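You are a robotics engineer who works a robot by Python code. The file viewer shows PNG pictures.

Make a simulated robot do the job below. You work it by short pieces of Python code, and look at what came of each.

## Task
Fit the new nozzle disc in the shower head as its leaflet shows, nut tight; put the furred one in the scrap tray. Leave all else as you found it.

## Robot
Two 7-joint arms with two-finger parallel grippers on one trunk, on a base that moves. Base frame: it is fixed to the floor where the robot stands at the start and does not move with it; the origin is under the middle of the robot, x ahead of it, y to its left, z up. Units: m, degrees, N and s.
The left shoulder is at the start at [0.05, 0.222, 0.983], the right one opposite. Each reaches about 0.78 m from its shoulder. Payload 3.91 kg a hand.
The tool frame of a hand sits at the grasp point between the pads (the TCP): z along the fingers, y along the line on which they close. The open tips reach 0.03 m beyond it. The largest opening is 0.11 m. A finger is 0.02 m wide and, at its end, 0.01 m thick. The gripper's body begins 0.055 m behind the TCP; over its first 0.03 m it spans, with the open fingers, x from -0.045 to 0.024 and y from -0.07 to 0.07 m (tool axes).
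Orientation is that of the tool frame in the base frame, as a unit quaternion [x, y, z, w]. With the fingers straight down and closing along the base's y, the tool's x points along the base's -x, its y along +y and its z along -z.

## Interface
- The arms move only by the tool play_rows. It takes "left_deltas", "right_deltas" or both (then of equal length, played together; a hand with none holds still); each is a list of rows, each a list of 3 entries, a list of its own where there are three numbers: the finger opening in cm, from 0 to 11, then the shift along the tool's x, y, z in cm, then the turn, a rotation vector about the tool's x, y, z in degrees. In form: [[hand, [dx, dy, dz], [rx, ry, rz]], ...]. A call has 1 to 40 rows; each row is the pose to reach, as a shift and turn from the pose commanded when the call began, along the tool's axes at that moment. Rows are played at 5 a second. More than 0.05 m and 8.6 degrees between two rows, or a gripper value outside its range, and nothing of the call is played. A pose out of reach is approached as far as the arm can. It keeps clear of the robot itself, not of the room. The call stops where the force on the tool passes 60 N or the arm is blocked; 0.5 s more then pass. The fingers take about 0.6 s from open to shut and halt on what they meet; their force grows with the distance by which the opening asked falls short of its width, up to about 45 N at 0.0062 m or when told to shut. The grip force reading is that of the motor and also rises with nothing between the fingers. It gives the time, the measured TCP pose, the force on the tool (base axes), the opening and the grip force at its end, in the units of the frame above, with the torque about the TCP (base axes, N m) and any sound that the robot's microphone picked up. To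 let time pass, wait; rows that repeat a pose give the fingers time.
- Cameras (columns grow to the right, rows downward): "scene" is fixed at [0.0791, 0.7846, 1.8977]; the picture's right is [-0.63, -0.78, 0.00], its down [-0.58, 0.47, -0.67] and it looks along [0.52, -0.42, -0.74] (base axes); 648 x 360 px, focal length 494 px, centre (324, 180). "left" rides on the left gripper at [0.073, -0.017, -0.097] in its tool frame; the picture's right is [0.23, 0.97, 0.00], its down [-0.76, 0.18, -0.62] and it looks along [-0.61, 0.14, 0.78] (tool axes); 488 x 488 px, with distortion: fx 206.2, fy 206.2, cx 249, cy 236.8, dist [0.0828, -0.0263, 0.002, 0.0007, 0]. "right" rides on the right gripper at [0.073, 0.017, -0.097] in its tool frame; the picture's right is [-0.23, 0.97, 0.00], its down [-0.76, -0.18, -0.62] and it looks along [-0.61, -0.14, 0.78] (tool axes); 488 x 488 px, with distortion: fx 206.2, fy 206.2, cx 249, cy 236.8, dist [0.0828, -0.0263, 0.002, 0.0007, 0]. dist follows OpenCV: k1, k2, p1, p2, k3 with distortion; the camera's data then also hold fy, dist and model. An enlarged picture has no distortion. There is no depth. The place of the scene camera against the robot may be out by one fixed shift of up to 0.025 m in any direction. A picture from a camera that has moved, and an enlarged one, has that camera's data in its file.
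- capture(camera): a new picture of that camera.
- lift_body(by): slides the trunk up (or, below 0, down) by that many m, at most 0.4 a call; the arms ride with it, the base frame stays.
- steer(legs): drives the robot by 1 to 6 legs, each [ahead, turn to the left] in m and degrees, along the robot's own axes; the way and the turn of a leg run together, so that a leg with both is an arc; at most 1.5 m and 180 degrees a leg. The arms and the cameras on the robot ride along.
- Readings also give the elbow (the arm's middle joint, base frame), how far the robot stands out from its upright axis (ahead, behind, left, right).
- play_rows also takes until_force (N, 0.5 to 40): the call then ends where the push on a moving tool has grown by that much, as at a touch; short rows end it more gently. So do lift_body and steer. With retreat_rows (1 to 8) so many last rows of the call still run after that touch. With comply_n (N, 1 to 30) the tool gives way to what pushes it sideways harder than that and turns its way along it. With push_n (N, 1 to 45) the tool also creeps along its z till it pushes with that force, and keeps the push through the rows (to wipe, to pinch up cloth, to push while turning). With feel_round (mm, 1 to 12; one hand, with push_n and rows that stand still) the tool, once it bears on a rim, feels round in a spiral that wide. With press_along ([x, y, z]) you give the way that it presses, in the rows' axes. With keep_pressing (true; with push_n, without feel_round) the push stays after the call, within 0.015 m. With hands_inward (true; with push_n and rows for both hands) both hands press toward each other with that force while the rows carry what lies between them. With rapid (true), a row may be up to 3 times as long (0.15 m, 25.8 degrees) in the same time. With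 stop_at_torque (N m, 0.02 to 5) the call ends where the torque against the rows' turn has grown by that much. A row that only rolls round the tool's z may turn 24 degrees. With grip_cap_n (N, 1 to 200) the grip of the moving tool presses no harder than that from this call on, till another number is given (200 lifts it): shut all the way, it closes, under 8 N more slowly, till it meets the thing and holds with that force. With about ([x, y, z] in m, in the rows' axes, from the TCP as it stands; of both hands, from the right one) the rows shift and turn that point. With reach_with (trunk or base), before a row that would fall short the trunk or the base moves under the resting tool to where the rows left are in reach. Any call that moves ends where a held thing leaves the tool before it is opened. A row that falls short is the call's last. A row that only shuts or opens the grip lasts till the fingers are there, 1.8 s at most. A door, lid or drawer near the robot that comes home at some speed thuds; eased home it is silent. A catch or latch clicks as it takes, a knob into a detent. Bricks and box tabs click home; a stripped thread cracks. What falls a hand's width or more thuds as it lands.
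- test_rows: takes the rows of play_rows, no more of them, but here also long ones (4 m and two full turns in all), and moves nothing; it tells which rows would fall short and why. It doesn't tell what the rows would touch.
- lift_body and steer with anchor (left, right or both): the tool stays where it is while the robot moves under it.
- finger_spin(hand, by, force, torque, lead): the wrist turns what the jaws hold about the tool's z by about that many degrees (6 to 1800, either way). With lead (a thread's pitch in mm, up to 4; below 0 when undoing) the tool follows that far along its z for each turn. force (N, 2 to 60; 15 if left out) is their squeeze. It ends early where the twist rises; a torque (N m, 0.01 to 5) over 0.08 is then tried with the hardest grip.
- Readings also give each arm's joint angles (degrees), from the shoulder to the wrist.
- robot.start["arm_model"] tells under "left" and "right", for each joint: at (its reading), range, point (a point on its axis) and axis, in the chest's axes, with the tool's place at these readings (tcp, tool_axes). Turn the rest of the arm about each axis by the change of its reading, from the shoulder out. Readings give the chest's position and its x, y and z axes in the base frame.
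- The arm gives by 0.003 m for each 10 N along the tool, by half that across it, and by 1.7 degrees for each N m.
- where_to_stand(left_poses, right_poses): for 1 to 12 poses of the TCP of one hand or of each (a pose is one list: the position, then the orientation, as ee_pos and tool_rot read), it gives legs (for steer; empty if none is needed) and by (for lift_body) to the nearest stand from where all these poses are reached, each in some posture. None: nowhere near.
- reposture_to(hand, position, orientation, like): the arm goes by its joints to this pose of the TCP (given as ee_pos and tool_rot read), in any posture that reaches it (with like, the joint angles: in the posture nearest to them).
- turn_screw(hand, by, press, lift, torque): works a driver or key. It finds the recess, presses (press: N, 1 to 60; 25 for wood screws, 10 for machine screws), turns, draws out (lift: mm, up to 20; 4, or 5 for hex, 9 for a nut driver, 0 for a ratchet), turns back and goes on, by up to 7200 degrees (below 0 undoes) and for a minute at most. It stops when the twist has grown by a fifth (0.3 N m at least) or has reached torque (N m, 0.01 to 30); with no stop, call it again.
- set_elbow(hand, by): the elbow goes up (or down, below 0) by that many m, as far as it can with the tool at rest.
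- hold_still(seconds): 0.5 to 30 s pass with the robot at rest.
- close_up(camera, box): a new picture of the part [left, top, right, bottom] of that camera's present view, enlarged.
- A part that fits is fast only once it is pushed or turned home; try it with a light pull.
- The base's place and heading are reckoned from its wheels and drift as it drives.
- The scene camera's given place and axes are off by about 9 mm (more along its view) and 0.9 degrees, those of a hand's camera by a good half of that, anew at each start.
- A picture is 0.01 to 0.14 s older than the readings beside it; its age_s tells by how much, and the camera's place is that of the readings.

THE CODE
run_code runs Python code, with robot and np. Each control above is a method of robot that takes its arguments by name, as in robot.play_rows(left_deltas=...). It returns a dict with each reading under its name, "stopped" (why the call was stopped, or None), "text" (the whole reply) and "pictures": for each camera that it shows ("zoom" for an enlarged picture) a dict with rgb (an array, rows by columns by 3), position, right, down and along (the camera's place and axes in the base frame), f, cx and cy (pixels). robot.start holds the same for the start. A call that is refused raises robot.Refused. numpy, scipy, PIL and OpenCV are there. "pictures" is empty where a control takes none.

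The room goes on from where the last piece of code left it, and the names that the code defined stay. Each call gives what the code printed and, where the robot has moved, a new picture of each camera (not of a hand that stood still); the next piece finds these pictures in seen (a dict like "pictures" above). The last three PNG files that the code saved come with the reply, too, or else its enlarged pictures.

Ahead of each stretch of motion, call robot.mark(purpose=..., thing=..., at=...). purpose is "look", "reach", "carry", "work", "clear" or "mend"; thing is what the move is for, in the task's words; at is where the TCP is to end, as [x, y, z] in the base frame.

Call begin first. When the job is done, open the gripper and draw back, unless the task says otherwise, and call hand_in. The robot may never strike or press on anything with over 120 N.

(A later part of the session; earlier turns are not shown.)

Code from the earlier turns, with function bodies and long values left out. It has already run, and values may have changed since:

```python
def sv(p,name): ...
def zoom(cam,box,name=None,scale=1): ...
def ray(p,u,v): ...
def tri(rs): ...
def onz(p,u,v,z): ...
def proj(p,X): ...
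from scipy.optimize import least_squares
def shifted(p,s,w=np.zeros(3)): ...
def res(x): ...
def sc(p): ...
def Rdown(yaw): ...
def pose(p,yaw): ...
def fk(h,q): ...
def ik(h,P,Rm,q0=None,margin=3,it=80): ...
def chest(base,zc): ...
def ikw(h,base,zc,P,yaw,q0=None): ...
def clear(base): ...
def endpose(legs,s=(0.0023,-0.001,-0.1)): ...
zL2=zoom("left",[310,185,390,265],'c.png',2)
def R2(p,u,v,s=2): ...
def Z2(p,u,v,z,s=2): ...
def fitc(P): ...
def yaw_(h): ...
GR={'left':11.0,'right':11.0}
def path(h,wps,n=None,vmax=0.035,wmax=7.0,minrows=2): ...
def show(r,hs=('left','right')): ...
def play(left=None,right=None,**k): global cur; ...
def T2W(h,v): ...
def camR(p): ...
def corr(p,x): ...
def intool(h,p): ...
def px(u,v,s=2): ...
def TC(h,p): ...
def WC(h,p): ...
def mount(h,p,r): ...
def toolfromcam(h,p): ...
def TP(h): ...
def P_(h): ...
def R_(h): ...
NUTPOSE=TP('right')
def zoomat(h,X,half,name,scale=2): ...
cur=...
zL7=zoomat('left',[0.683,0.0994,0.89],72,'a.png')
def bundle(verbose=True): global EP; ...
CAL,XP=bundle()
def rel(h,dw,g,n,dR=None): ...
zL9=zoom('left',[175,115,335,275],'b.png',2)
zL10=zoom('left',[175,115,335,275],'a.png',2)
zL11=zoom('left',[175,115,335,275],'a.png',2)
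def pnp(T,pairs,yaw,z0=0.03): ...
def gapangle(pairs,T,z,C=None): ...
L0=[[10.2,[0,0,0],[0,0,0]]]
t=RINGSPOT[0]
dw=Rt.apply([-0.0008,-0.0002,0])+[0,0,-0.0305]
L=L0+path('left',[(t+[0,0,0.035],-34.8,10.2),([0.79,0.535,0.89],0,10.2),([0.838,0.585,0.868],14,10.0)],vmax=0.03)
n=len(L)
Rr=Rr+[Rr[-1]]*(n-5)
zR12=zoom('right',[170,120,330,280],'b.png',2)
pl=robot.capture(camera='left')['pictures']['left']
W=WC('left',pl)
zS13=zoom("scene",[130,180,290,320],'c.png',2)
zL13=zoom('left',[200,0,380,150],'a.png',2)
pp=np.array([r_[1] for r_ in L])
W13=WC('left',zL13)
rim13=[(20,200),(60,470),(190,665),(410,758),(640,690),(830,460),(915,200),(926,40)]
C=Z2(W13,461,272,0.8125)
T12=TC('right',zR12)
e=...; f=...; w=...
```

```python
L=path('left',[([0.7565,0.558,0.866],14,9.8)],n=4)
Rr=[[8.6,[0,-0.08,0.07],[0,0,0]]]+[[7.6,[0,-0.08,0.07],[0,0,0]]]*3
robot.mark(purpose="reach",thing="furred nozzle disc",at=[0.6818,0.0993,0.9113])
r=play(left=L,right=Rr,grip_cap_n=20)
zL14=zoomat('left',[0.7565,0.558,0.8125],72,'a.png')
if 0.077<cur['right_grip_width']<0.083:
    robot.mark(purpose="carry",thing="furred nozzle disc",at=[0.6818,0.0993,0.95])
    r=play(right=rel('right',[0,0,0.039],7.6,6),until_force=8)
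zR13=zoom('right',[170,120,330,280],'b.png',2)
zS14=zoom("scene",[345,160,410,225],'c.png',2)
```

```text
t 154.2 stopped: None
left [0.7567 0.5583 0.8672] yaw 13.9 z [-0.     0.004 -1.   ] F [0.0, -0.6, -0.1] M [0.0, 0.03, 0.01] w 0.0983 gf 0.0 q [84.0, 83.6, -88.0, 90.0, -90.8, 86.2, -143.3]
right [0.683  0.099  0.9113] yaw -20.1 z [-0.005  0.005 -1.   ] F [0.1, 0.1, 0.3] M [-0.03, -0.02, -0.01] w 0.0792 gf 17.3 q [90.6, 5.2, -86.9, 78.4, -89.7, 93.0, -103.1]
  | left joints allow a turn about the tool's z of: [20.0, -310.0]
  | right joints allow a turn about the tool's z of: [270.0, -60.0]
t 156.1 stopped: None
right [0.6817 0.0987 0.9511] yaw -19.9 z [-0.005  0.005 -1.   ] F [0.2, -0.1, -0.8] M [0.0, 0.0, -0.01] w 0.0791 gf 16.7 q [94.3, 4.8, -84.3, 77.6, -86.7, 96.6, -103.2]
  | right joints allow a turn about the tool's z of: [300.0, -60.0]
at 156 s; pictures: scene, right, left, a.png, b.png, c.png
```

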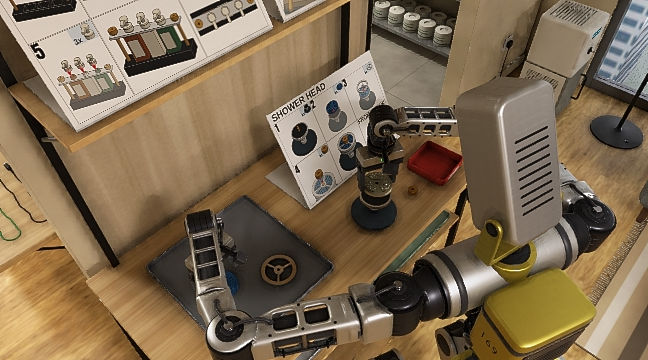

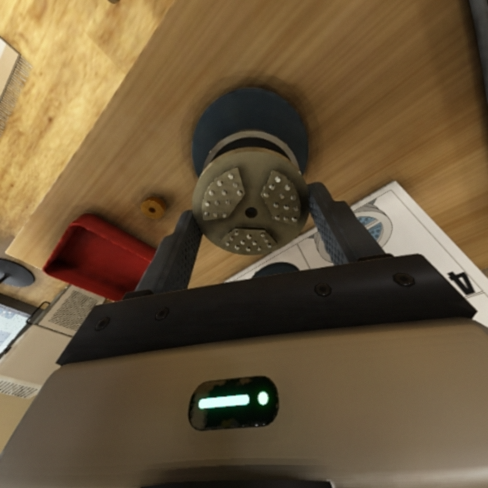

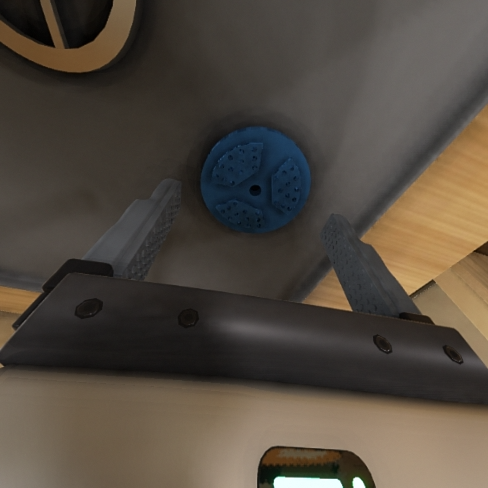

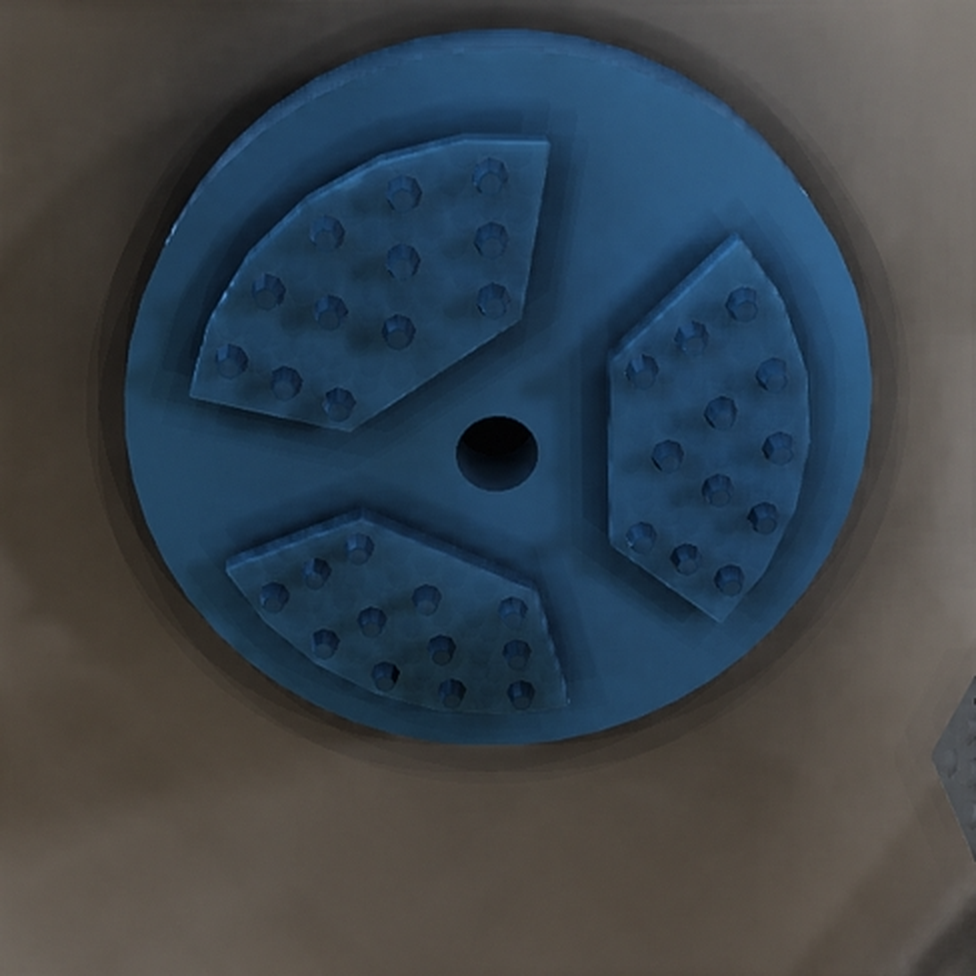

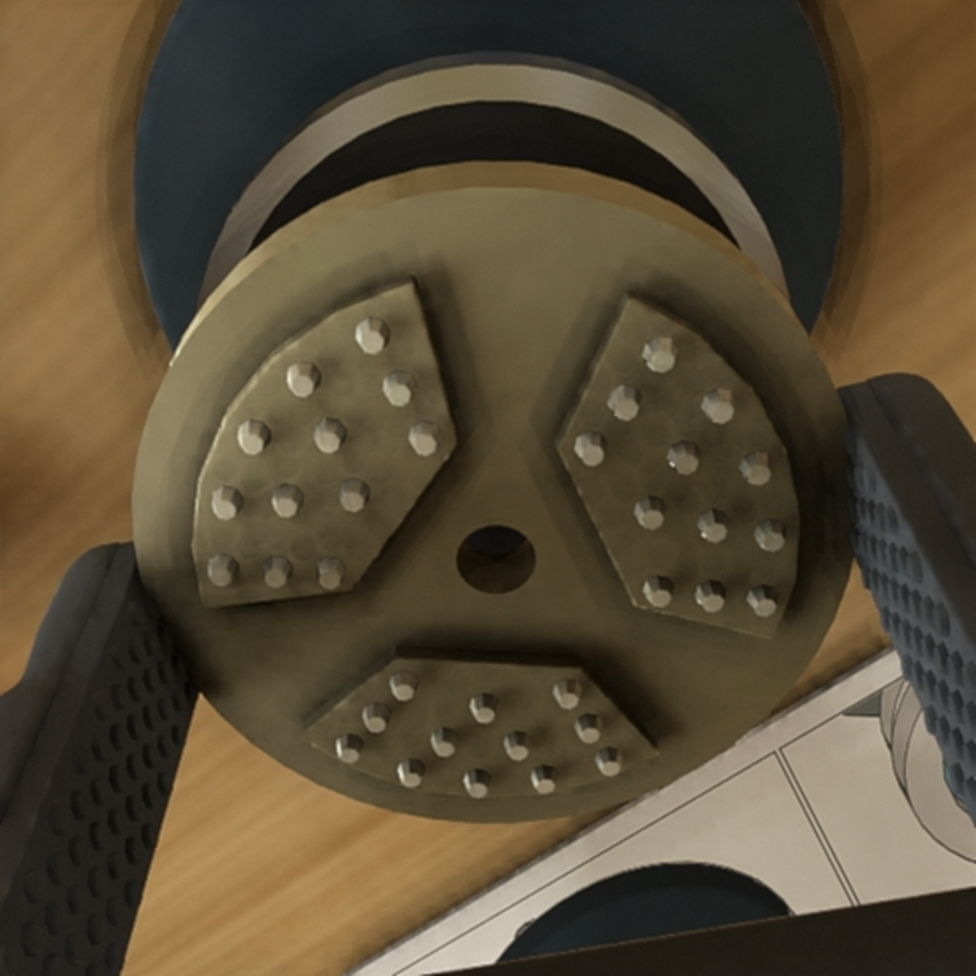

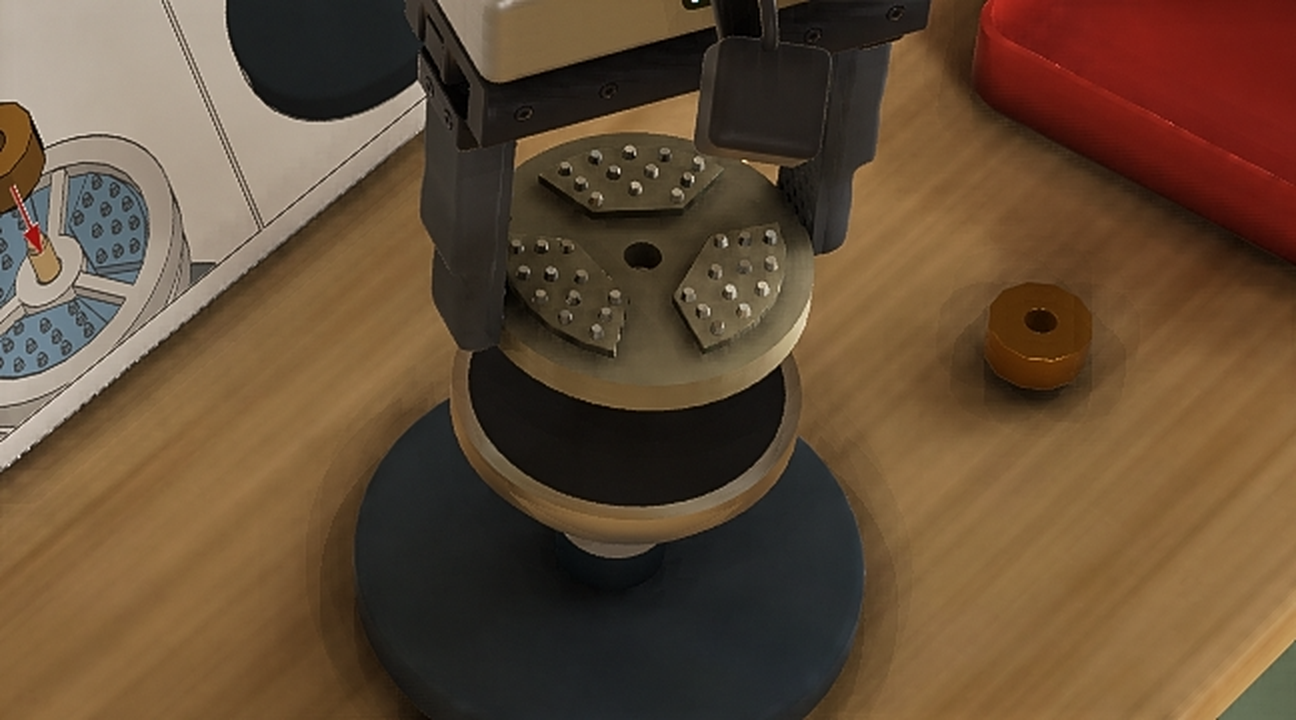

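```python
zR14=zoom('right',[30,195,180,315],'b.png',2)
zS15=zoom("scene",[400,135,470,190],'c.png',2)
T14=TC('left',zL14)
rim14=[(125,390),(500,746),(872,390),(220,620),(770,630),(190,205),(805,200)]
for z in (0.052,0.054,0.056): print(z,fitc([Z2(T14,*p,z) for p in rim14]),Z2(T14,497,453,z))
print(gapangle([((549,141),(738,237)),((190,396),(225,568)),((570,704),(720,621))],WC('left',zL14),0.8155))
```

```text
0.052 (array([ 0.004 , -0.0014]), np.float64(0.04014469694000377), np.float64(0.00044827593303660977)) [ 0.0039 -0.0016  0.052 ]
0.054 (array([ 0.003 , -0.0011]), np.float64(0.04070791848864248), np.float64(0.00045456514890987145)) [ 0.0029 -0.0013  0.054 ]
0.056 (array([ 0.0021, -0.0008]), np.float64(0.041271140037281225), np.float64(0.00046085436478313465)) [ 0.002 -0.001  0.056]
(np.float64(-58.27273801303108), array([0.7529, 0.5567, 0.8155]), array([-178.2384,  -58.2906,   61.7107]))
at 156 s; pictures: b.png, c.png
```

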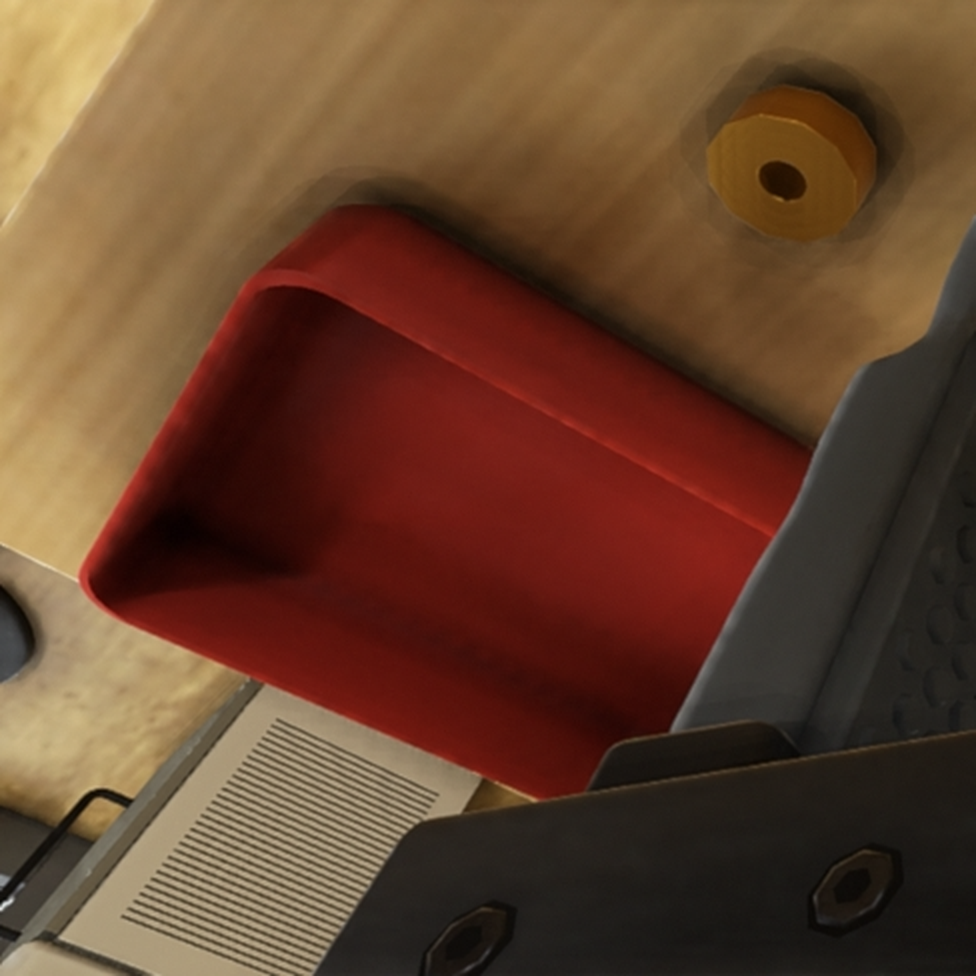

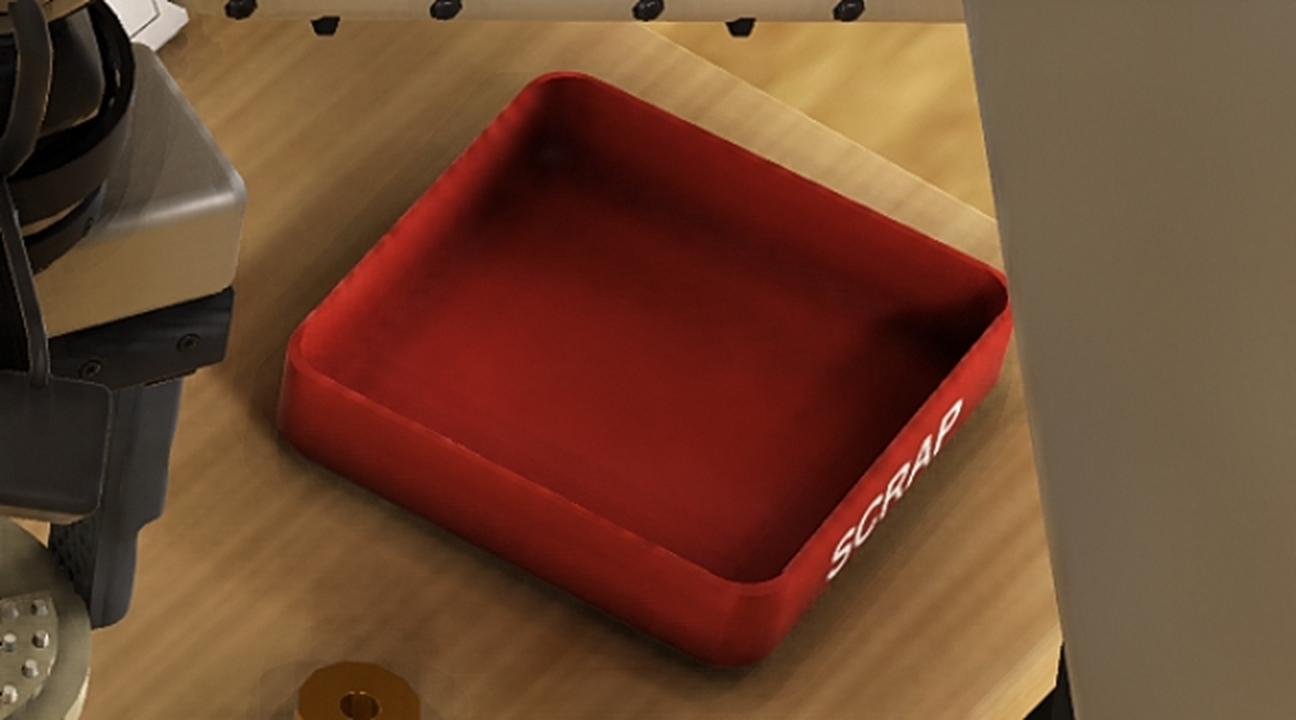

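```python
Ss=sc(zS15); Wr=WC('right',zR14)
print('nut',Z2(Ss,360,705,0.8145),Z2(Wr,782,180,0.8145),NUTPOSE[0])
off=np.r_[NUTPOSE[0][:2],0.8145]-Z2(Ss,360,705,0.8145)
for z in (0.828,0.832,0.836):
    Q=np.array([Z2(Ss,*p,z)+off for p in [(555,78),(1003,287),(755,582),(298,347)]]); print(z,Q.round(4).tolist(),Q.mean(0))
    print('   R',Z2(Wr,280,286,z),Z2(Wr,93,590,z))
```

```text
nut [ 0.662  -0.0379  0.8145] [ 0.6649 -0.0417  0.8145] [ 0.6634 -0.0414  0.8354]
0.828 [[0.766, -0.2137, 0.828], [0.6509, -0.2412, 0.828], [0.6255, -0.126, 0.828], [0.7421, -0.1006, 0.828]] [ 0.6961 -0.1704  0.828 ]
   R [ 0.6259 -0.1279  0.828 ] [ 0.6493 -0.2416  0.828 ]
0.832 [[0.7634, -0.21, 0.832], [0.6488, -0.2375, 0.832], [0.6235, -0.1227, 0.832], [0.7396, -0.0974, 0.832]] [ 0.6938 -0.1669  0.832 ]
   R [ 0.6257 -0.1231  0.832 ] [ 0.6487 -0.2348  0.832 ]
0.836 [[0.7609, -0.2064, 0.836], [0.6467, -0.2337, 0.836], [0.6215, -0.1194, 0.836], [0.7372, -0.0942, 0.836]] [ 0.6916 -0.1635  0.836 ]
   R [ 0.6256 -0.1184  0.836 ] [ 0.6482 -0.228   0.836 ]
at 156 s; pictures: none, as the robot has not moved
```

```python
Rr=path('right',[([0.685,0.04,0.955],-22,7.6),([0.695,-0.15,0.92],-33,7.6),([0.6955,-0.169,0.885],-33,7.6),([0.6955,-0.169,0.853],-33,7.6)],vmax=0.03)
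n=len(Rr)
dw=R_('left').apply([0.0025,-0.0012,0])+[0,0,-0.0315]
L=rel('left',dw,9.2,6); L=L+[L[-1]]*(n-6)
print(n,robot.test_rows(left_deltas=L,right_deltas=Rr)['text'])
robot.mark(purpose="carry",thing="furred nozzle disc",at=[0.6955,-0.169,0.837])
r=play(left=L,right=Rr)
r=play(right=rel('right',[0,0,-0.024],7.6,8),until_force=3)
print(TP('left')[0],TP('right')[0])
zL15=zoom('left',[175,115,335,275],'a.png',2)
zS16=zoom("scene",[345,160,410,225],'c.png',2)
```

```text
14 every row is in reach
t 159.5 stopped: None
left [0.7551 0.5553 0.8333] yaw 13.8 z [-0.002  0.002 -1.   ] F [-0.5, 0.5, 0.3] M [0.0, 0.0, -0.01] w 0.0921 gf 0.0 q [80.2, 82.9, -89.7, 89.6, -91.2, 80.8, -142.9]
right [ 0.6931 -0.1701  0.8529] yaw -33.2 z [-0.002 -0.001 -1.   ] F [0.7, -0.4, 0.1] M [0.01, 0.02, -0.02] w 0.0791 gf 16.4 q [84.0, 36.0, -87.5, 75.6, -94.5, 87.8, -123.6]
  | left joints allow a turn about the tool's z of: [30.0, -310.0]
  | right joints allow a turn about the tool's z of: [290.0, -40.0]
t 161.4 stopped: stopped in row 7 (right hand): the force on the tool changed by as much as was asked; the commanded pose now lies on the row's line, as far along as the tool got
right [ 0.6946 -0.1689  0.8347] yaw -33.2 z [ 0.  0. -1.] F [0.4, -0.2, 0.0] M [0.04, -0.05, 0.0] w 0.0792 gf 16.8 q [82.3, 35.5, -88.0, 74.7, -95.4, 86.0, -123.9]
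  | right joints allow a turn about the tool's z of: [300.0, -40.0]
  | stopped in row 7 (right hand): the force on the tool changed by as much as was asked; the commanded pose now lies on the row's line, as far along as the tool got
[0.7542 0.5552 0.8341] [ 0.6944 -0.17    0.8347]
at 161 s; pictures: scene, right, left, a.png, c.png
```

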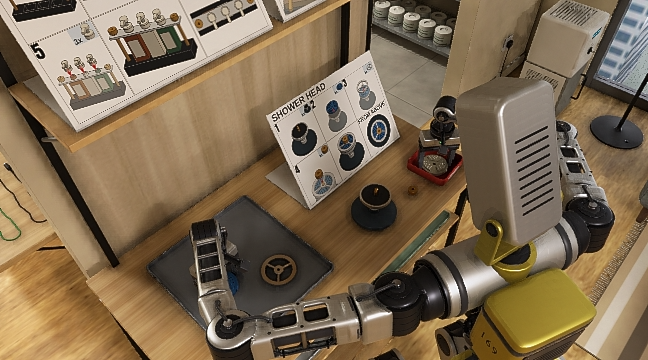

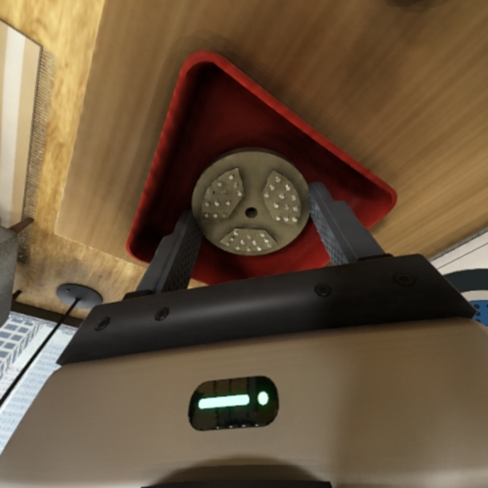

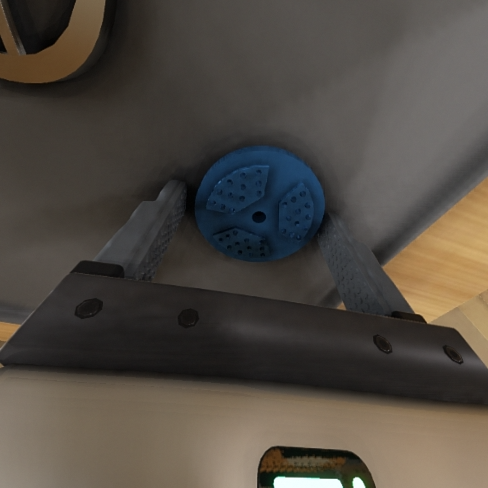

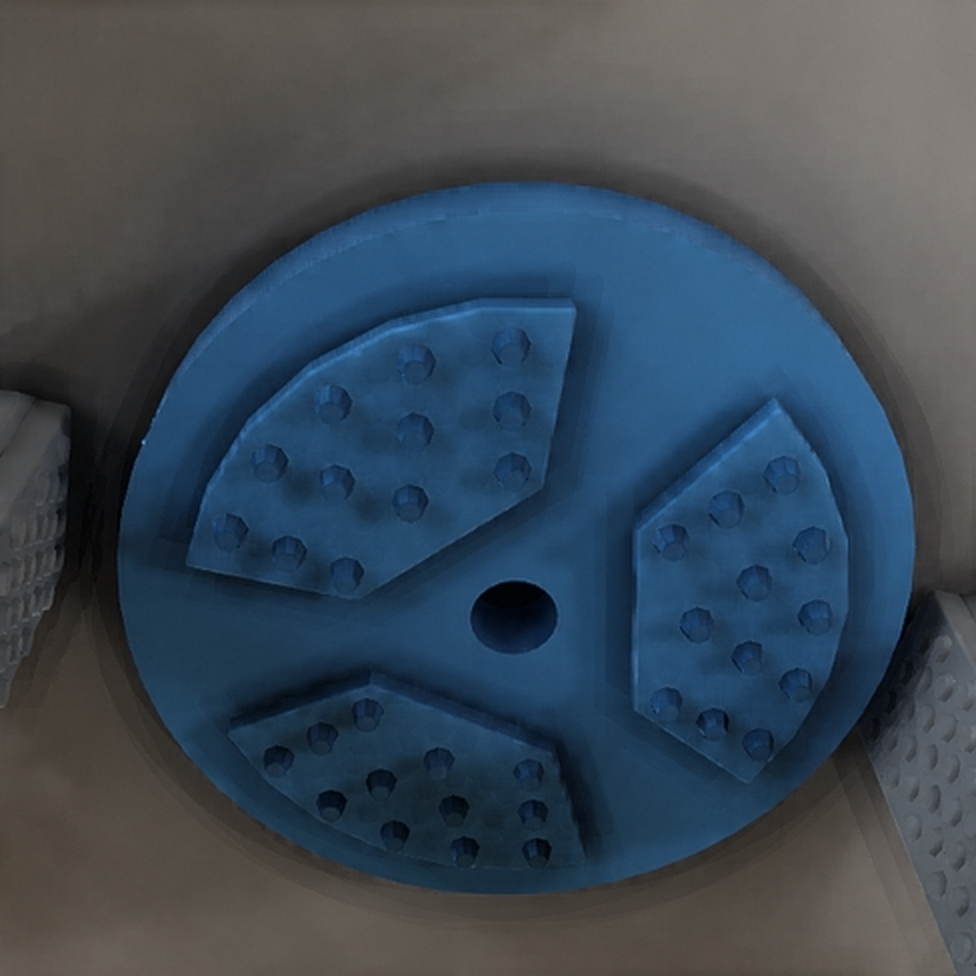

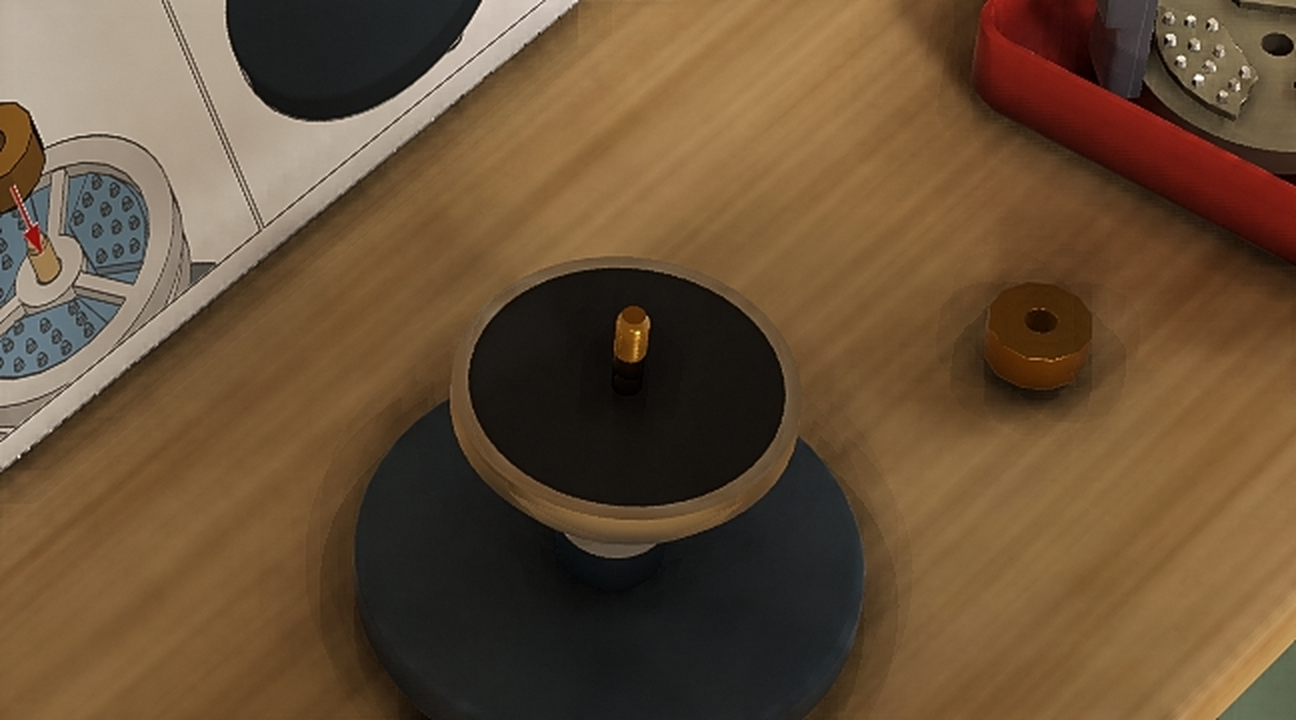

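```python
T15=TC('left',zL15)
rim15=[(118,560),(510,895),(915,560),(220,775),(800,785),(560,214),(150,440),(870,395)]
for z in (0.021,0.022,0.023,0.024): print(z,fitc([Z2(T15,*p,z) for p in rim15]),Z2(T15,514,617,z))
print([ (z,np.linalg.norm((Z2(T15,530,181,z)-Z2(T15,514,617,0.022))[:2])) for z in (0.029,0.031,0.033)])
print('hole r',np.linalg.norm(Z2(T15,471,617,0.022)-Z2(T15,557,617,0.022))/2)
T9=TC('left',zL11)
print('ring hole',Z2(T9,501,611,0.023),np.linalg.norm(Z2(T9,459,611,0.023)-Z2(T9,544,611,0.023))/2)
```

```text
0.021 (array([0.0012, 0.0012]), np.float64(0.040424321723296706), np.float64(0.00041298766169317765)) [0.0012 0.0009 0.021 ]
0.022 (array([0.0006, 0.0014]), np.float64(0.04078669671765802), np.float64(0.00041668979929740786)) [0.0006 0.0011 0.022 ]
0.023 (array([-0.    ,  0.0016]), np.float64(0.04114907171201932), np.float64(0.0004203919369016383)) [0.     0.0013 0.023 ]
0.024 (array([-0.0007,  0.0018]), np.float64(0.041511446706380656), np.float64(0.000424094074505869)) [-0.0006  0.0015  0.024 ]
[(0.029, np.float64(0.04150190308788564)), (0.031, np.float64(0.040968875146946866)), (0.033, np.float64(0.040436229735331494))]
hole r 0.004511306625347179
ring hole [ 0.0004 -0.0003  0.023 ] 0.004482662619039964
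at 161 s; pictures: none, as the robot has not moved
```

```python
robot.mark(purpose="reach",thing="new nozzle disc",at=[0.754,0.5565,0.835])
L=[[8.6,[0.02,0.11,-0.07],[0,0,0]]]+[[7.6,[0.02,0.11,-0.07],[0,0,0]]]*2
Rr=[[9.2,[0,0,0],[0,0,0]]]*3
r=play(left=L,right=Rr,grip_cap_n=25)
zL16=zoom('left',[175,115,335,275],'b.png',2)
tl=P_('left'); tr=P_('right')
L=path('left',[(tl+[0,0,0.035],13.8,7.6),([0.715,0.36,0.945],-8,7.6),([0.684,0.125,0.962],-25.2,7.6),([0.6818,0.0993,0.952],-25.2,7.6)],vmax=0.035)
n=len(L)
Rr=path('right',[(tr+[0,0,0.05],-33,9.2),([0.665,-0.125,0.925],-12,4.6)],n=9); Rr=Rr+[Rr[-1]]*(n-9)
print(n,robot.test_rows(left_deltas=L,right_deltas=Rr)['text'])
if 0.077<cur['left_grip_width']<0.083:
    robot.mark(purpose="carry",thing="new nozzle disc",at=[0.6818,0.0993,0.952])
    r=play(left=L,right=Rr)
    print(TP('left')[0],R_('left').as_matrix()[:,2])
    zL17=zoom('left',[175,70,335,270],'a.png',2)
    zS17=zoom("scene",[345,160,410,225],'c.png',2)
```

```text
t 162.5 stopped: None
left [0.7548 0.5573 0.8342] yaw 13.8 z [-0.004 -0.    -1.   ] F [-0.3, -0.3, 0.5] M [0.0, 0.0, 0.0] w 0.0792 gf 21.6 q [80.3, 83.1, -89.7, 89.8, -91.2, 80.9, -143.0]
right [ 0.6946 -0.1689  0.8346] yaw -33.2 z [ 0.  0. -1.] F [-0.3, 0.3, 0.1] M [-0.01, 0.0, 0.01] w 0.0921 gf 0.1 q [82.3, 35.5, -88.0, 74.7, -95.4, 86.0, -123.9]
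  | left joints allow a turn about the tool's z of: [30.0, -310.0]
  | right joints allow a turn about the tool's z of: [300.0, -40.0]
19 every row is in reach
t 166.8 stopped: None
left [0.6825 0.1012 0.9517] yaw -25.3 z [-0.002 -0.002 -1.   ] F [-0.2, -0.2, -0.4] M [0.01, -0.01, -0.01] w 0.0792 gf 21.8 q [93.4, 20.1, -83.3, 90.5, -86.6, 97.8, -118.1]
right [ 0.6648 -0.1265  0.9264] yaw -11.8 z [ 0.     0.002 -1.   ] F [0.0, 0.4, 0.2] M [0.04, 0.03, 0.03] w 0.0462 gf 0.1 q [89.5, 37.3, -82.9, 87.9, -90.5, 96.8, -134.1]
  | left joints allow a turn about the tool's z of: [50.0, -290.0]
  | right joints allow a turn about the tool's z of: [300.0, -30.0]
[0.6817 0.0993 0.9526] [-0.0004 -0.0004 -1.    ]
at 167 s; pictures: scene, right, left, b.png, a.png, c.png
```

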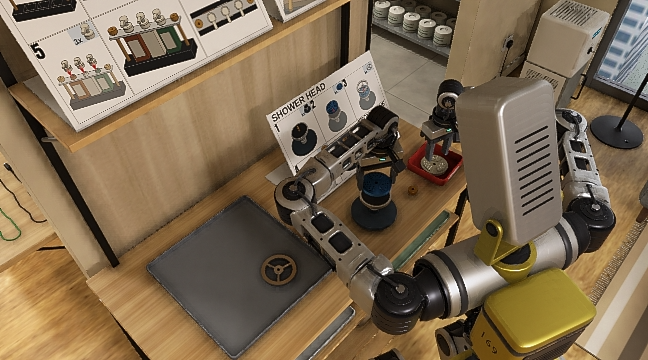

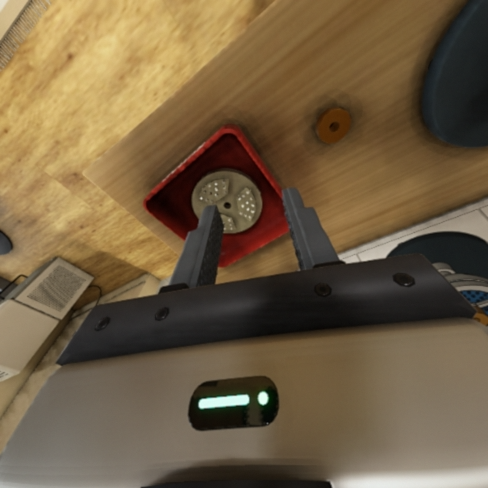

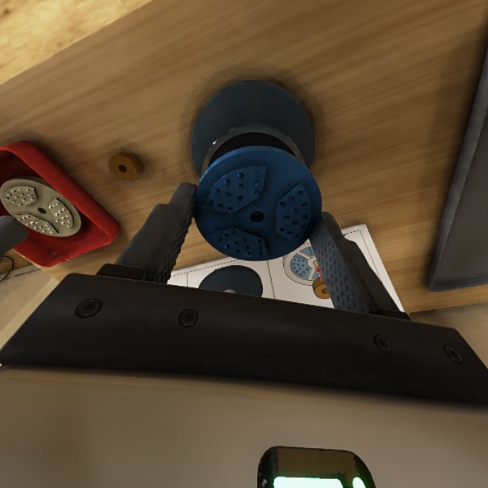

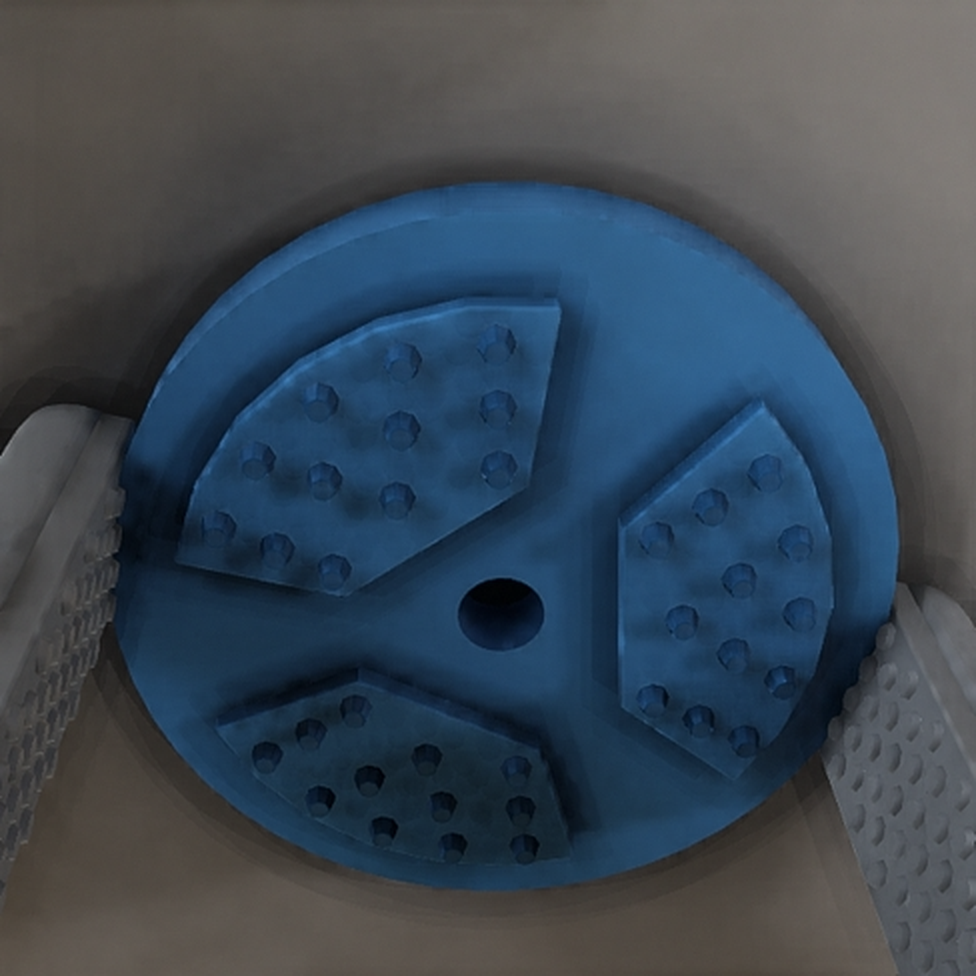

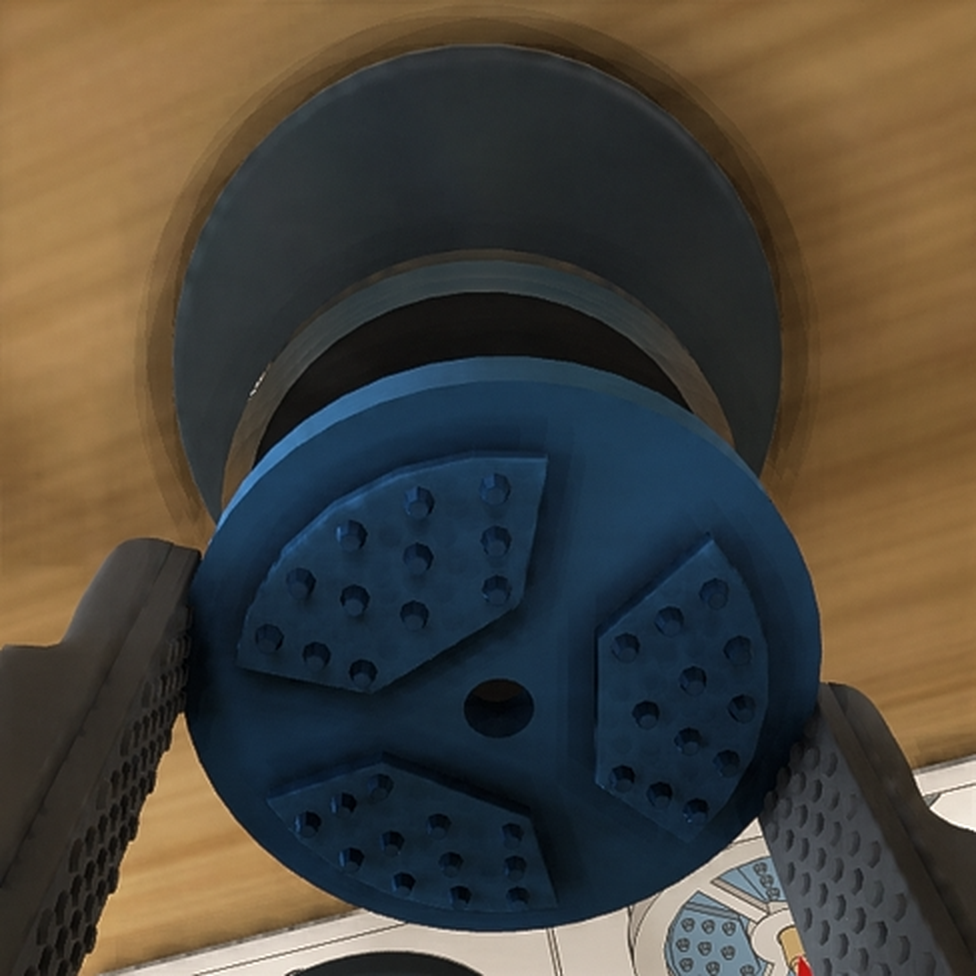

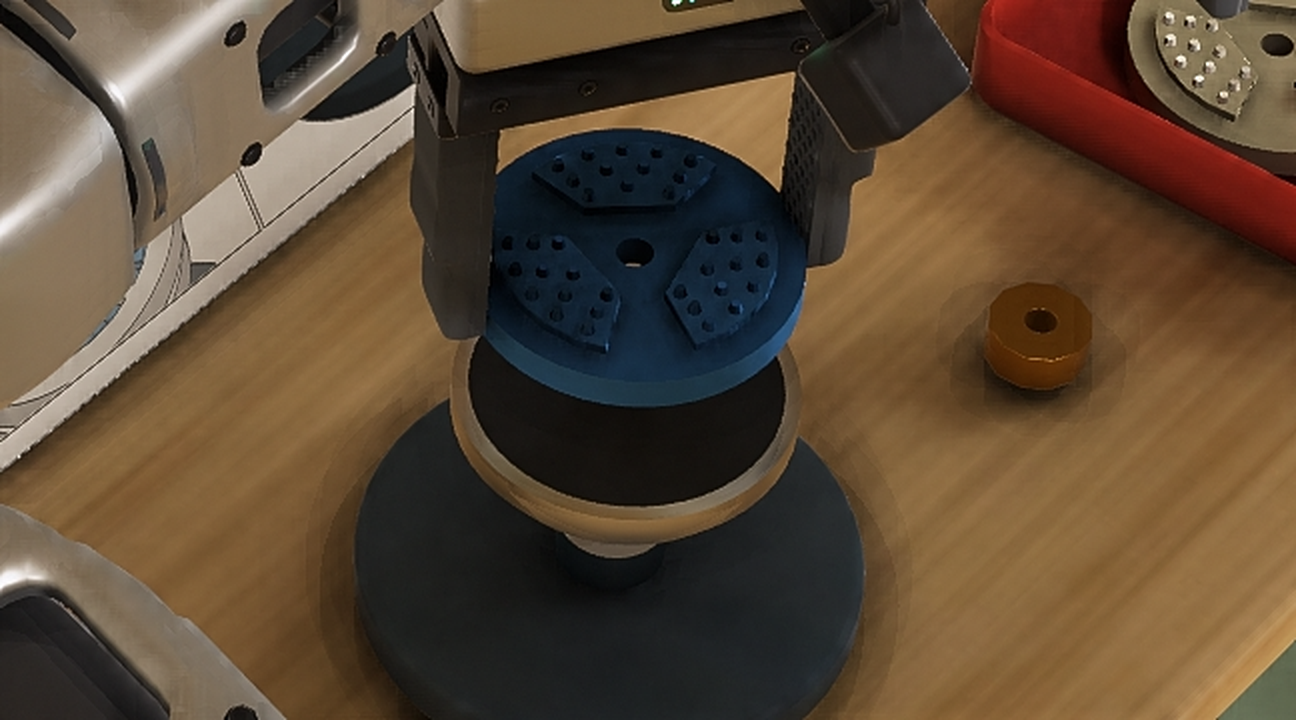

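```python
from scipy.ndimage import map_coordinates, gaussian_filter
def edgefit(T,c,z,r,angs,w=0.002,sign=0,img=None,fixr=False):
    g=gaussian_filter((T['rgb'] if img is None else img).astype(float),(0.8,0.8,0)); pts=[]
    for a in np.radians(angs):
        rr=r+np.linspace(-w,w,81); X=np.c_[c[0]+rr*np.cos(a),c[1]+rr*np.sin(a),np.full(81,z)]; uv=proj(T,X)
        v=np.stack([map_coordinates(g[...,k],[uv[:,1],uv[:,0]],order=1) for k in range(3)],1); d=np.gradient(v,axis=0)
        s=np.linalg.norm(d,axis=1) if sign==0 else sign*d.sum(1)
        pts.append(X[np.argmax(gaussian_filter(s,2))])
    pts=np.array(pts)
    if fixr: o=least_squares(lambda x:(np.linalg.norm(pts[:,:2]-x,axis=1)-r)*1e3,c[:2],loss='soft_l1',f_scale=0.2,x_scale=1e-3); return o.x,r,np.std(o.fun)*1e-3
    o=least_squares(lambda x:(np.linalg.norm(pts[:,:2]-x[:2],axis=1)-x[2])*1e3,[c[0],c[1],r],loss='soft_l1',f_scale=0.2,x_scale=1e-3); return o.x[:2],o.x[2],np.std(o.fun)*1e-3
T17=TC('left',zL17)
blk=[(480,292),(262,440),(330,342),(400,303),(560,302),(640,345),(690,408)]
for z in (0.072,0.074,0.076):
    c,rr,_=fitc([Z2(T17,*p,z) for p in blk]); print(z,c,rr,edgefit(T17,c,z,rr,np.linspace(-65,45,40),0.0015,1))
print('hole',Z2(T17,498,708,0.023),Z2(TC('left',zL16),501,614,0.023))
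# base outline, now and in the picture with the ring lifted
for zz,tz in ((zL17,0.9526),(zL10,0.9488),(zL7,0.9447),(zL9,0.9163)):
    T=TC('left',zz); print('base',edgefit(T,[0,0],tz-0.812,0.0655,np.r_[np.linspace(-85,-50,15),np.linspace(30,60,15),np.linspace(-40,20,15)] if zz is zL17 else np.r_[np.linspace(-85,-60,15),np.linspace(40,60,15)],0.004,1))
Ss=sc(zS17)
print('scene: stud',Z2(Ss,633,315,0.9044),'hole',Z2(Ss,635,252,0.9296),Z2(Ss,635,252,0.9286),'old hole at rest',Z2(Ss,629,363,0.8876))
print('gap',gapangle([((547,457),(711,535)),((237,666),(267,797)),((556,906),(690,838))],WC('left',zL17),0.9326))
```

```text
0.072 [ 0.0005 -0.0017] 0.03858668320397677 (array([-0.0001, -0.0016]), np.float64(0.03885906212678559), np.float64(0.00023405307655138604))
0.074 [-0.0004 -0.0015] 0.03906143893386401 (array([-0.0009, -0.0014]), np.float64(0.03933373739063567), np.float64(0.00023405309503158136))
0.076 [-0.0013 -0.0012] 0.03953619466375129 (array([-0.0018, -0.0011]), np.float64(0.03981195518830566), np.float64(0.00023417250350999327))
hole [ 0.     -0.0002  0.023 ] [ 0.0001 -0.0002  0.023 ]
base (array([ 0.0008, -0.0012]), np.float64(0.06670114312128274), np.float64(0.0013545661871397787))
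base (array([ 0.0028, -0.0007]), np.float64(0.06540883786578143), np.float64(0.001952430458221326))
base (array([-0.0282,  0.0059]), np.float64(0.08235997306384324), np.float64(0.001479109856190119))
base (array([ 0.0013, -0.0003]), np.float64(0.06613540766488446), np.float64(0.001866935478184202))
scene: stud [0.6785 0.1031 0.9044] hole [0.6778 0.1057 0.9296] [0.6784 0.105  0.9286] old hole at rest [0.6778 0.1035 0.8876]
gap (np.float64(22.6109816853514), array([0.6812, 0.0993, 0.9326]), array([142.8302, -97.3515,  22.3543]))
at 167 s; pictures: none, as the robot has not moved
```

```python
def rel2(h,pts,g):
    Rt=R_(h); return [[g,[float(x) for x in Rt.inv().apply(p)*100],[0,0,0]] for p in pts]
pts=[[0,-0.0016,-z] for z in (0.005,0.010,0.014,0.017,0.020,0.024,0.029,0.034,0.038,0.041,0.043,0.045,0.047)]
robot.mark(purpose="carry",thing="new nozzle disc",at=[0.6818,0.0985,0.911])
r=play(left=rel2('left',pts,7.6),until_force=6)
print(TP('left')[0])
zL18=zoom('left',[175,115,335,275],'a.png',2)
zS18=zoom("scene",[345,160,410,225],'c.png',2)
```

```text
t 170.0 stopped: stopped in row 13 (left hand): the force on the tool changed by as much as was asked; the commanded pose now lies on the row's line, as far along as the tool got
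left [0.6811 0.0988 0.912 ] yaw -25.3 z [ 0.002 -0.    -1.   ] F [-0.1, 0.0, -0.5] M [-0.05, -0.01, 0.04] w 0.0792 gf 20.9 q [89.6, 20.2, -85.9, 91.2, -90.4, 94.0, -117.8]
  | left joints allow a turn about the tool's z of: [50.0, -290.0]
  | stopped in row 13 (left hand): the force on the tool changed by as much as was asked; the commanded pose now lies on the row's line, as far along as the tool got
[0.6823 0.0975 0.9104]
at 170 s; pictures: scene, left, a.png, c.png
```

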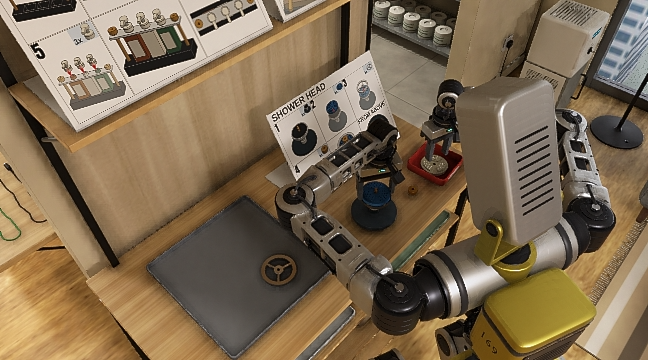

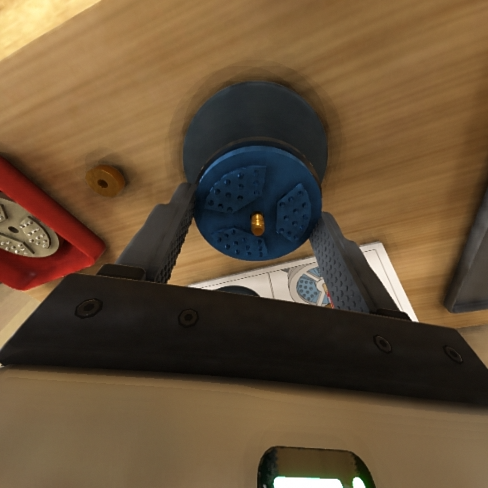

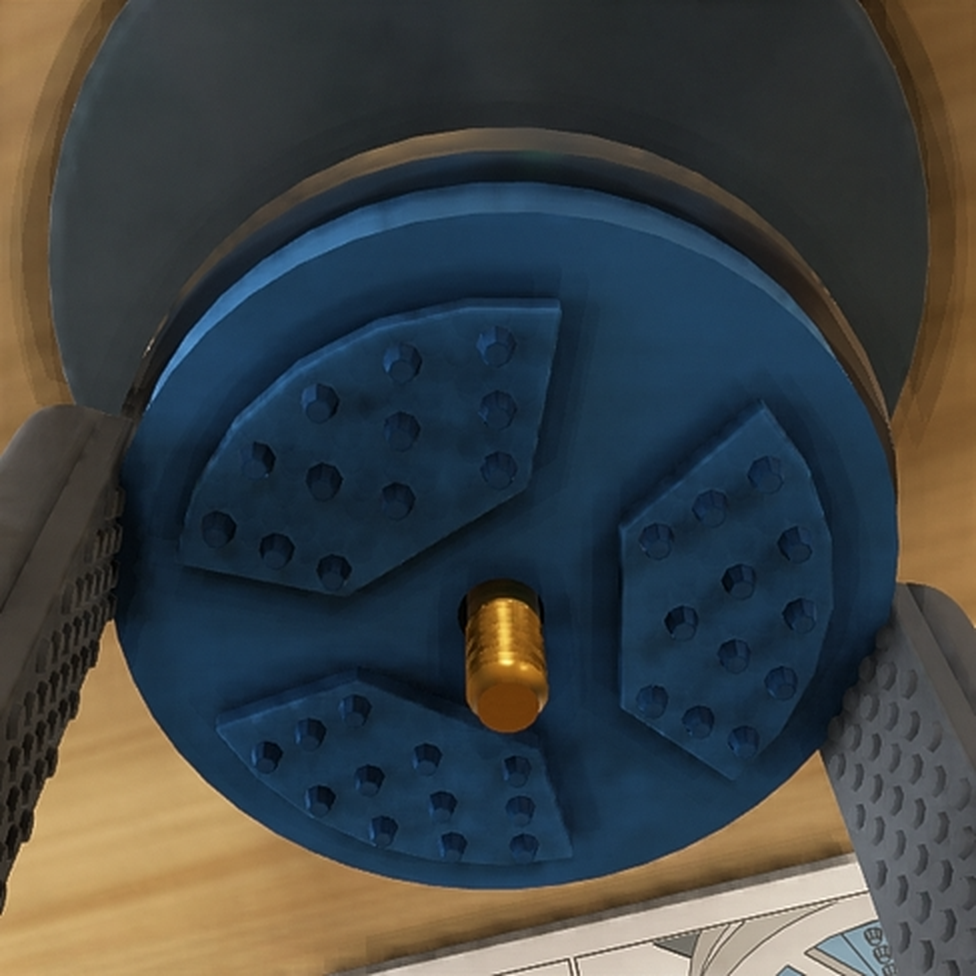

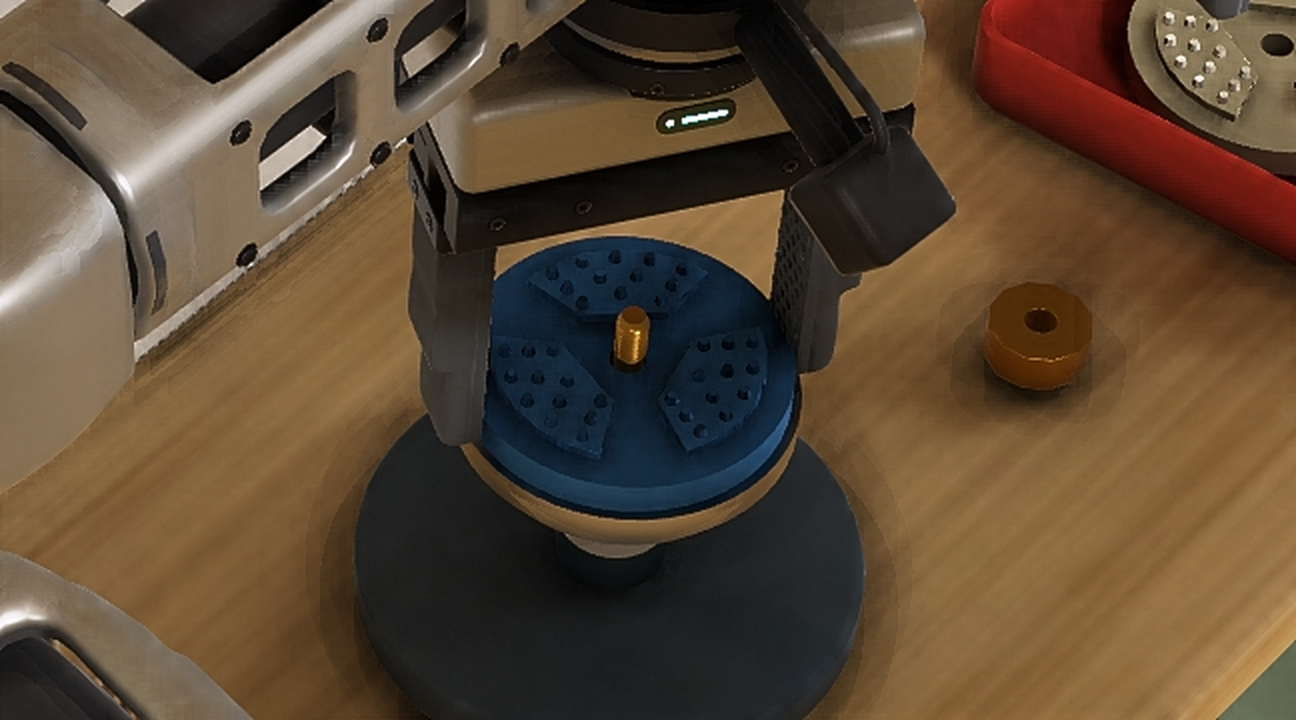

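```python
tl=P_('left')
robot.mark(purpose="clear",thing="new nozzle disc",at=[0.682,0.098,0.95])
L=[[9.6,[0,0,0],[0,0,0]]]; GR['left']=9.6
L+=path('left',[(tl+[0,0,0.04],-25.3,10.2),([0.695,0.34,0.93],-33,10.4),([0.699,0.42,0.866],-34.8,10.4)],vmax=0.035)
print(len(L),robot.test_rows(left_deltas=L)['text'])
robot.mark(purpose="reach",thing="spoked ring of the shower head",at=[0.699,0.42,0.866])
r=play(left=L); print(TP('left')[0])
zL19=zoom('left',[175,105,335,265],'a.png',2)
zS19=zoom("scene",[345,160,410,225],'c.png',2)
```

```text
15 every row is in reach
t 173.7 stopped: None
left [0.6995 0.422  0.8639] yaw -34.8 z [-0.004 -0.007 -1.   ] F [0.6, 0.1, -0.8] M [0.0, 0.01, -0.01] w 0.1032 gf 0.1 q [78.4, 78.3, -82.6, 114.1, -93.2, 87.2, -162.6]
  | left joints allow a turn about the tool's z of: [10.0, -330.0]
[0.6993 0.4219 0.8643]
at 174 s; pictures: scene, left, a.png, c.png
```

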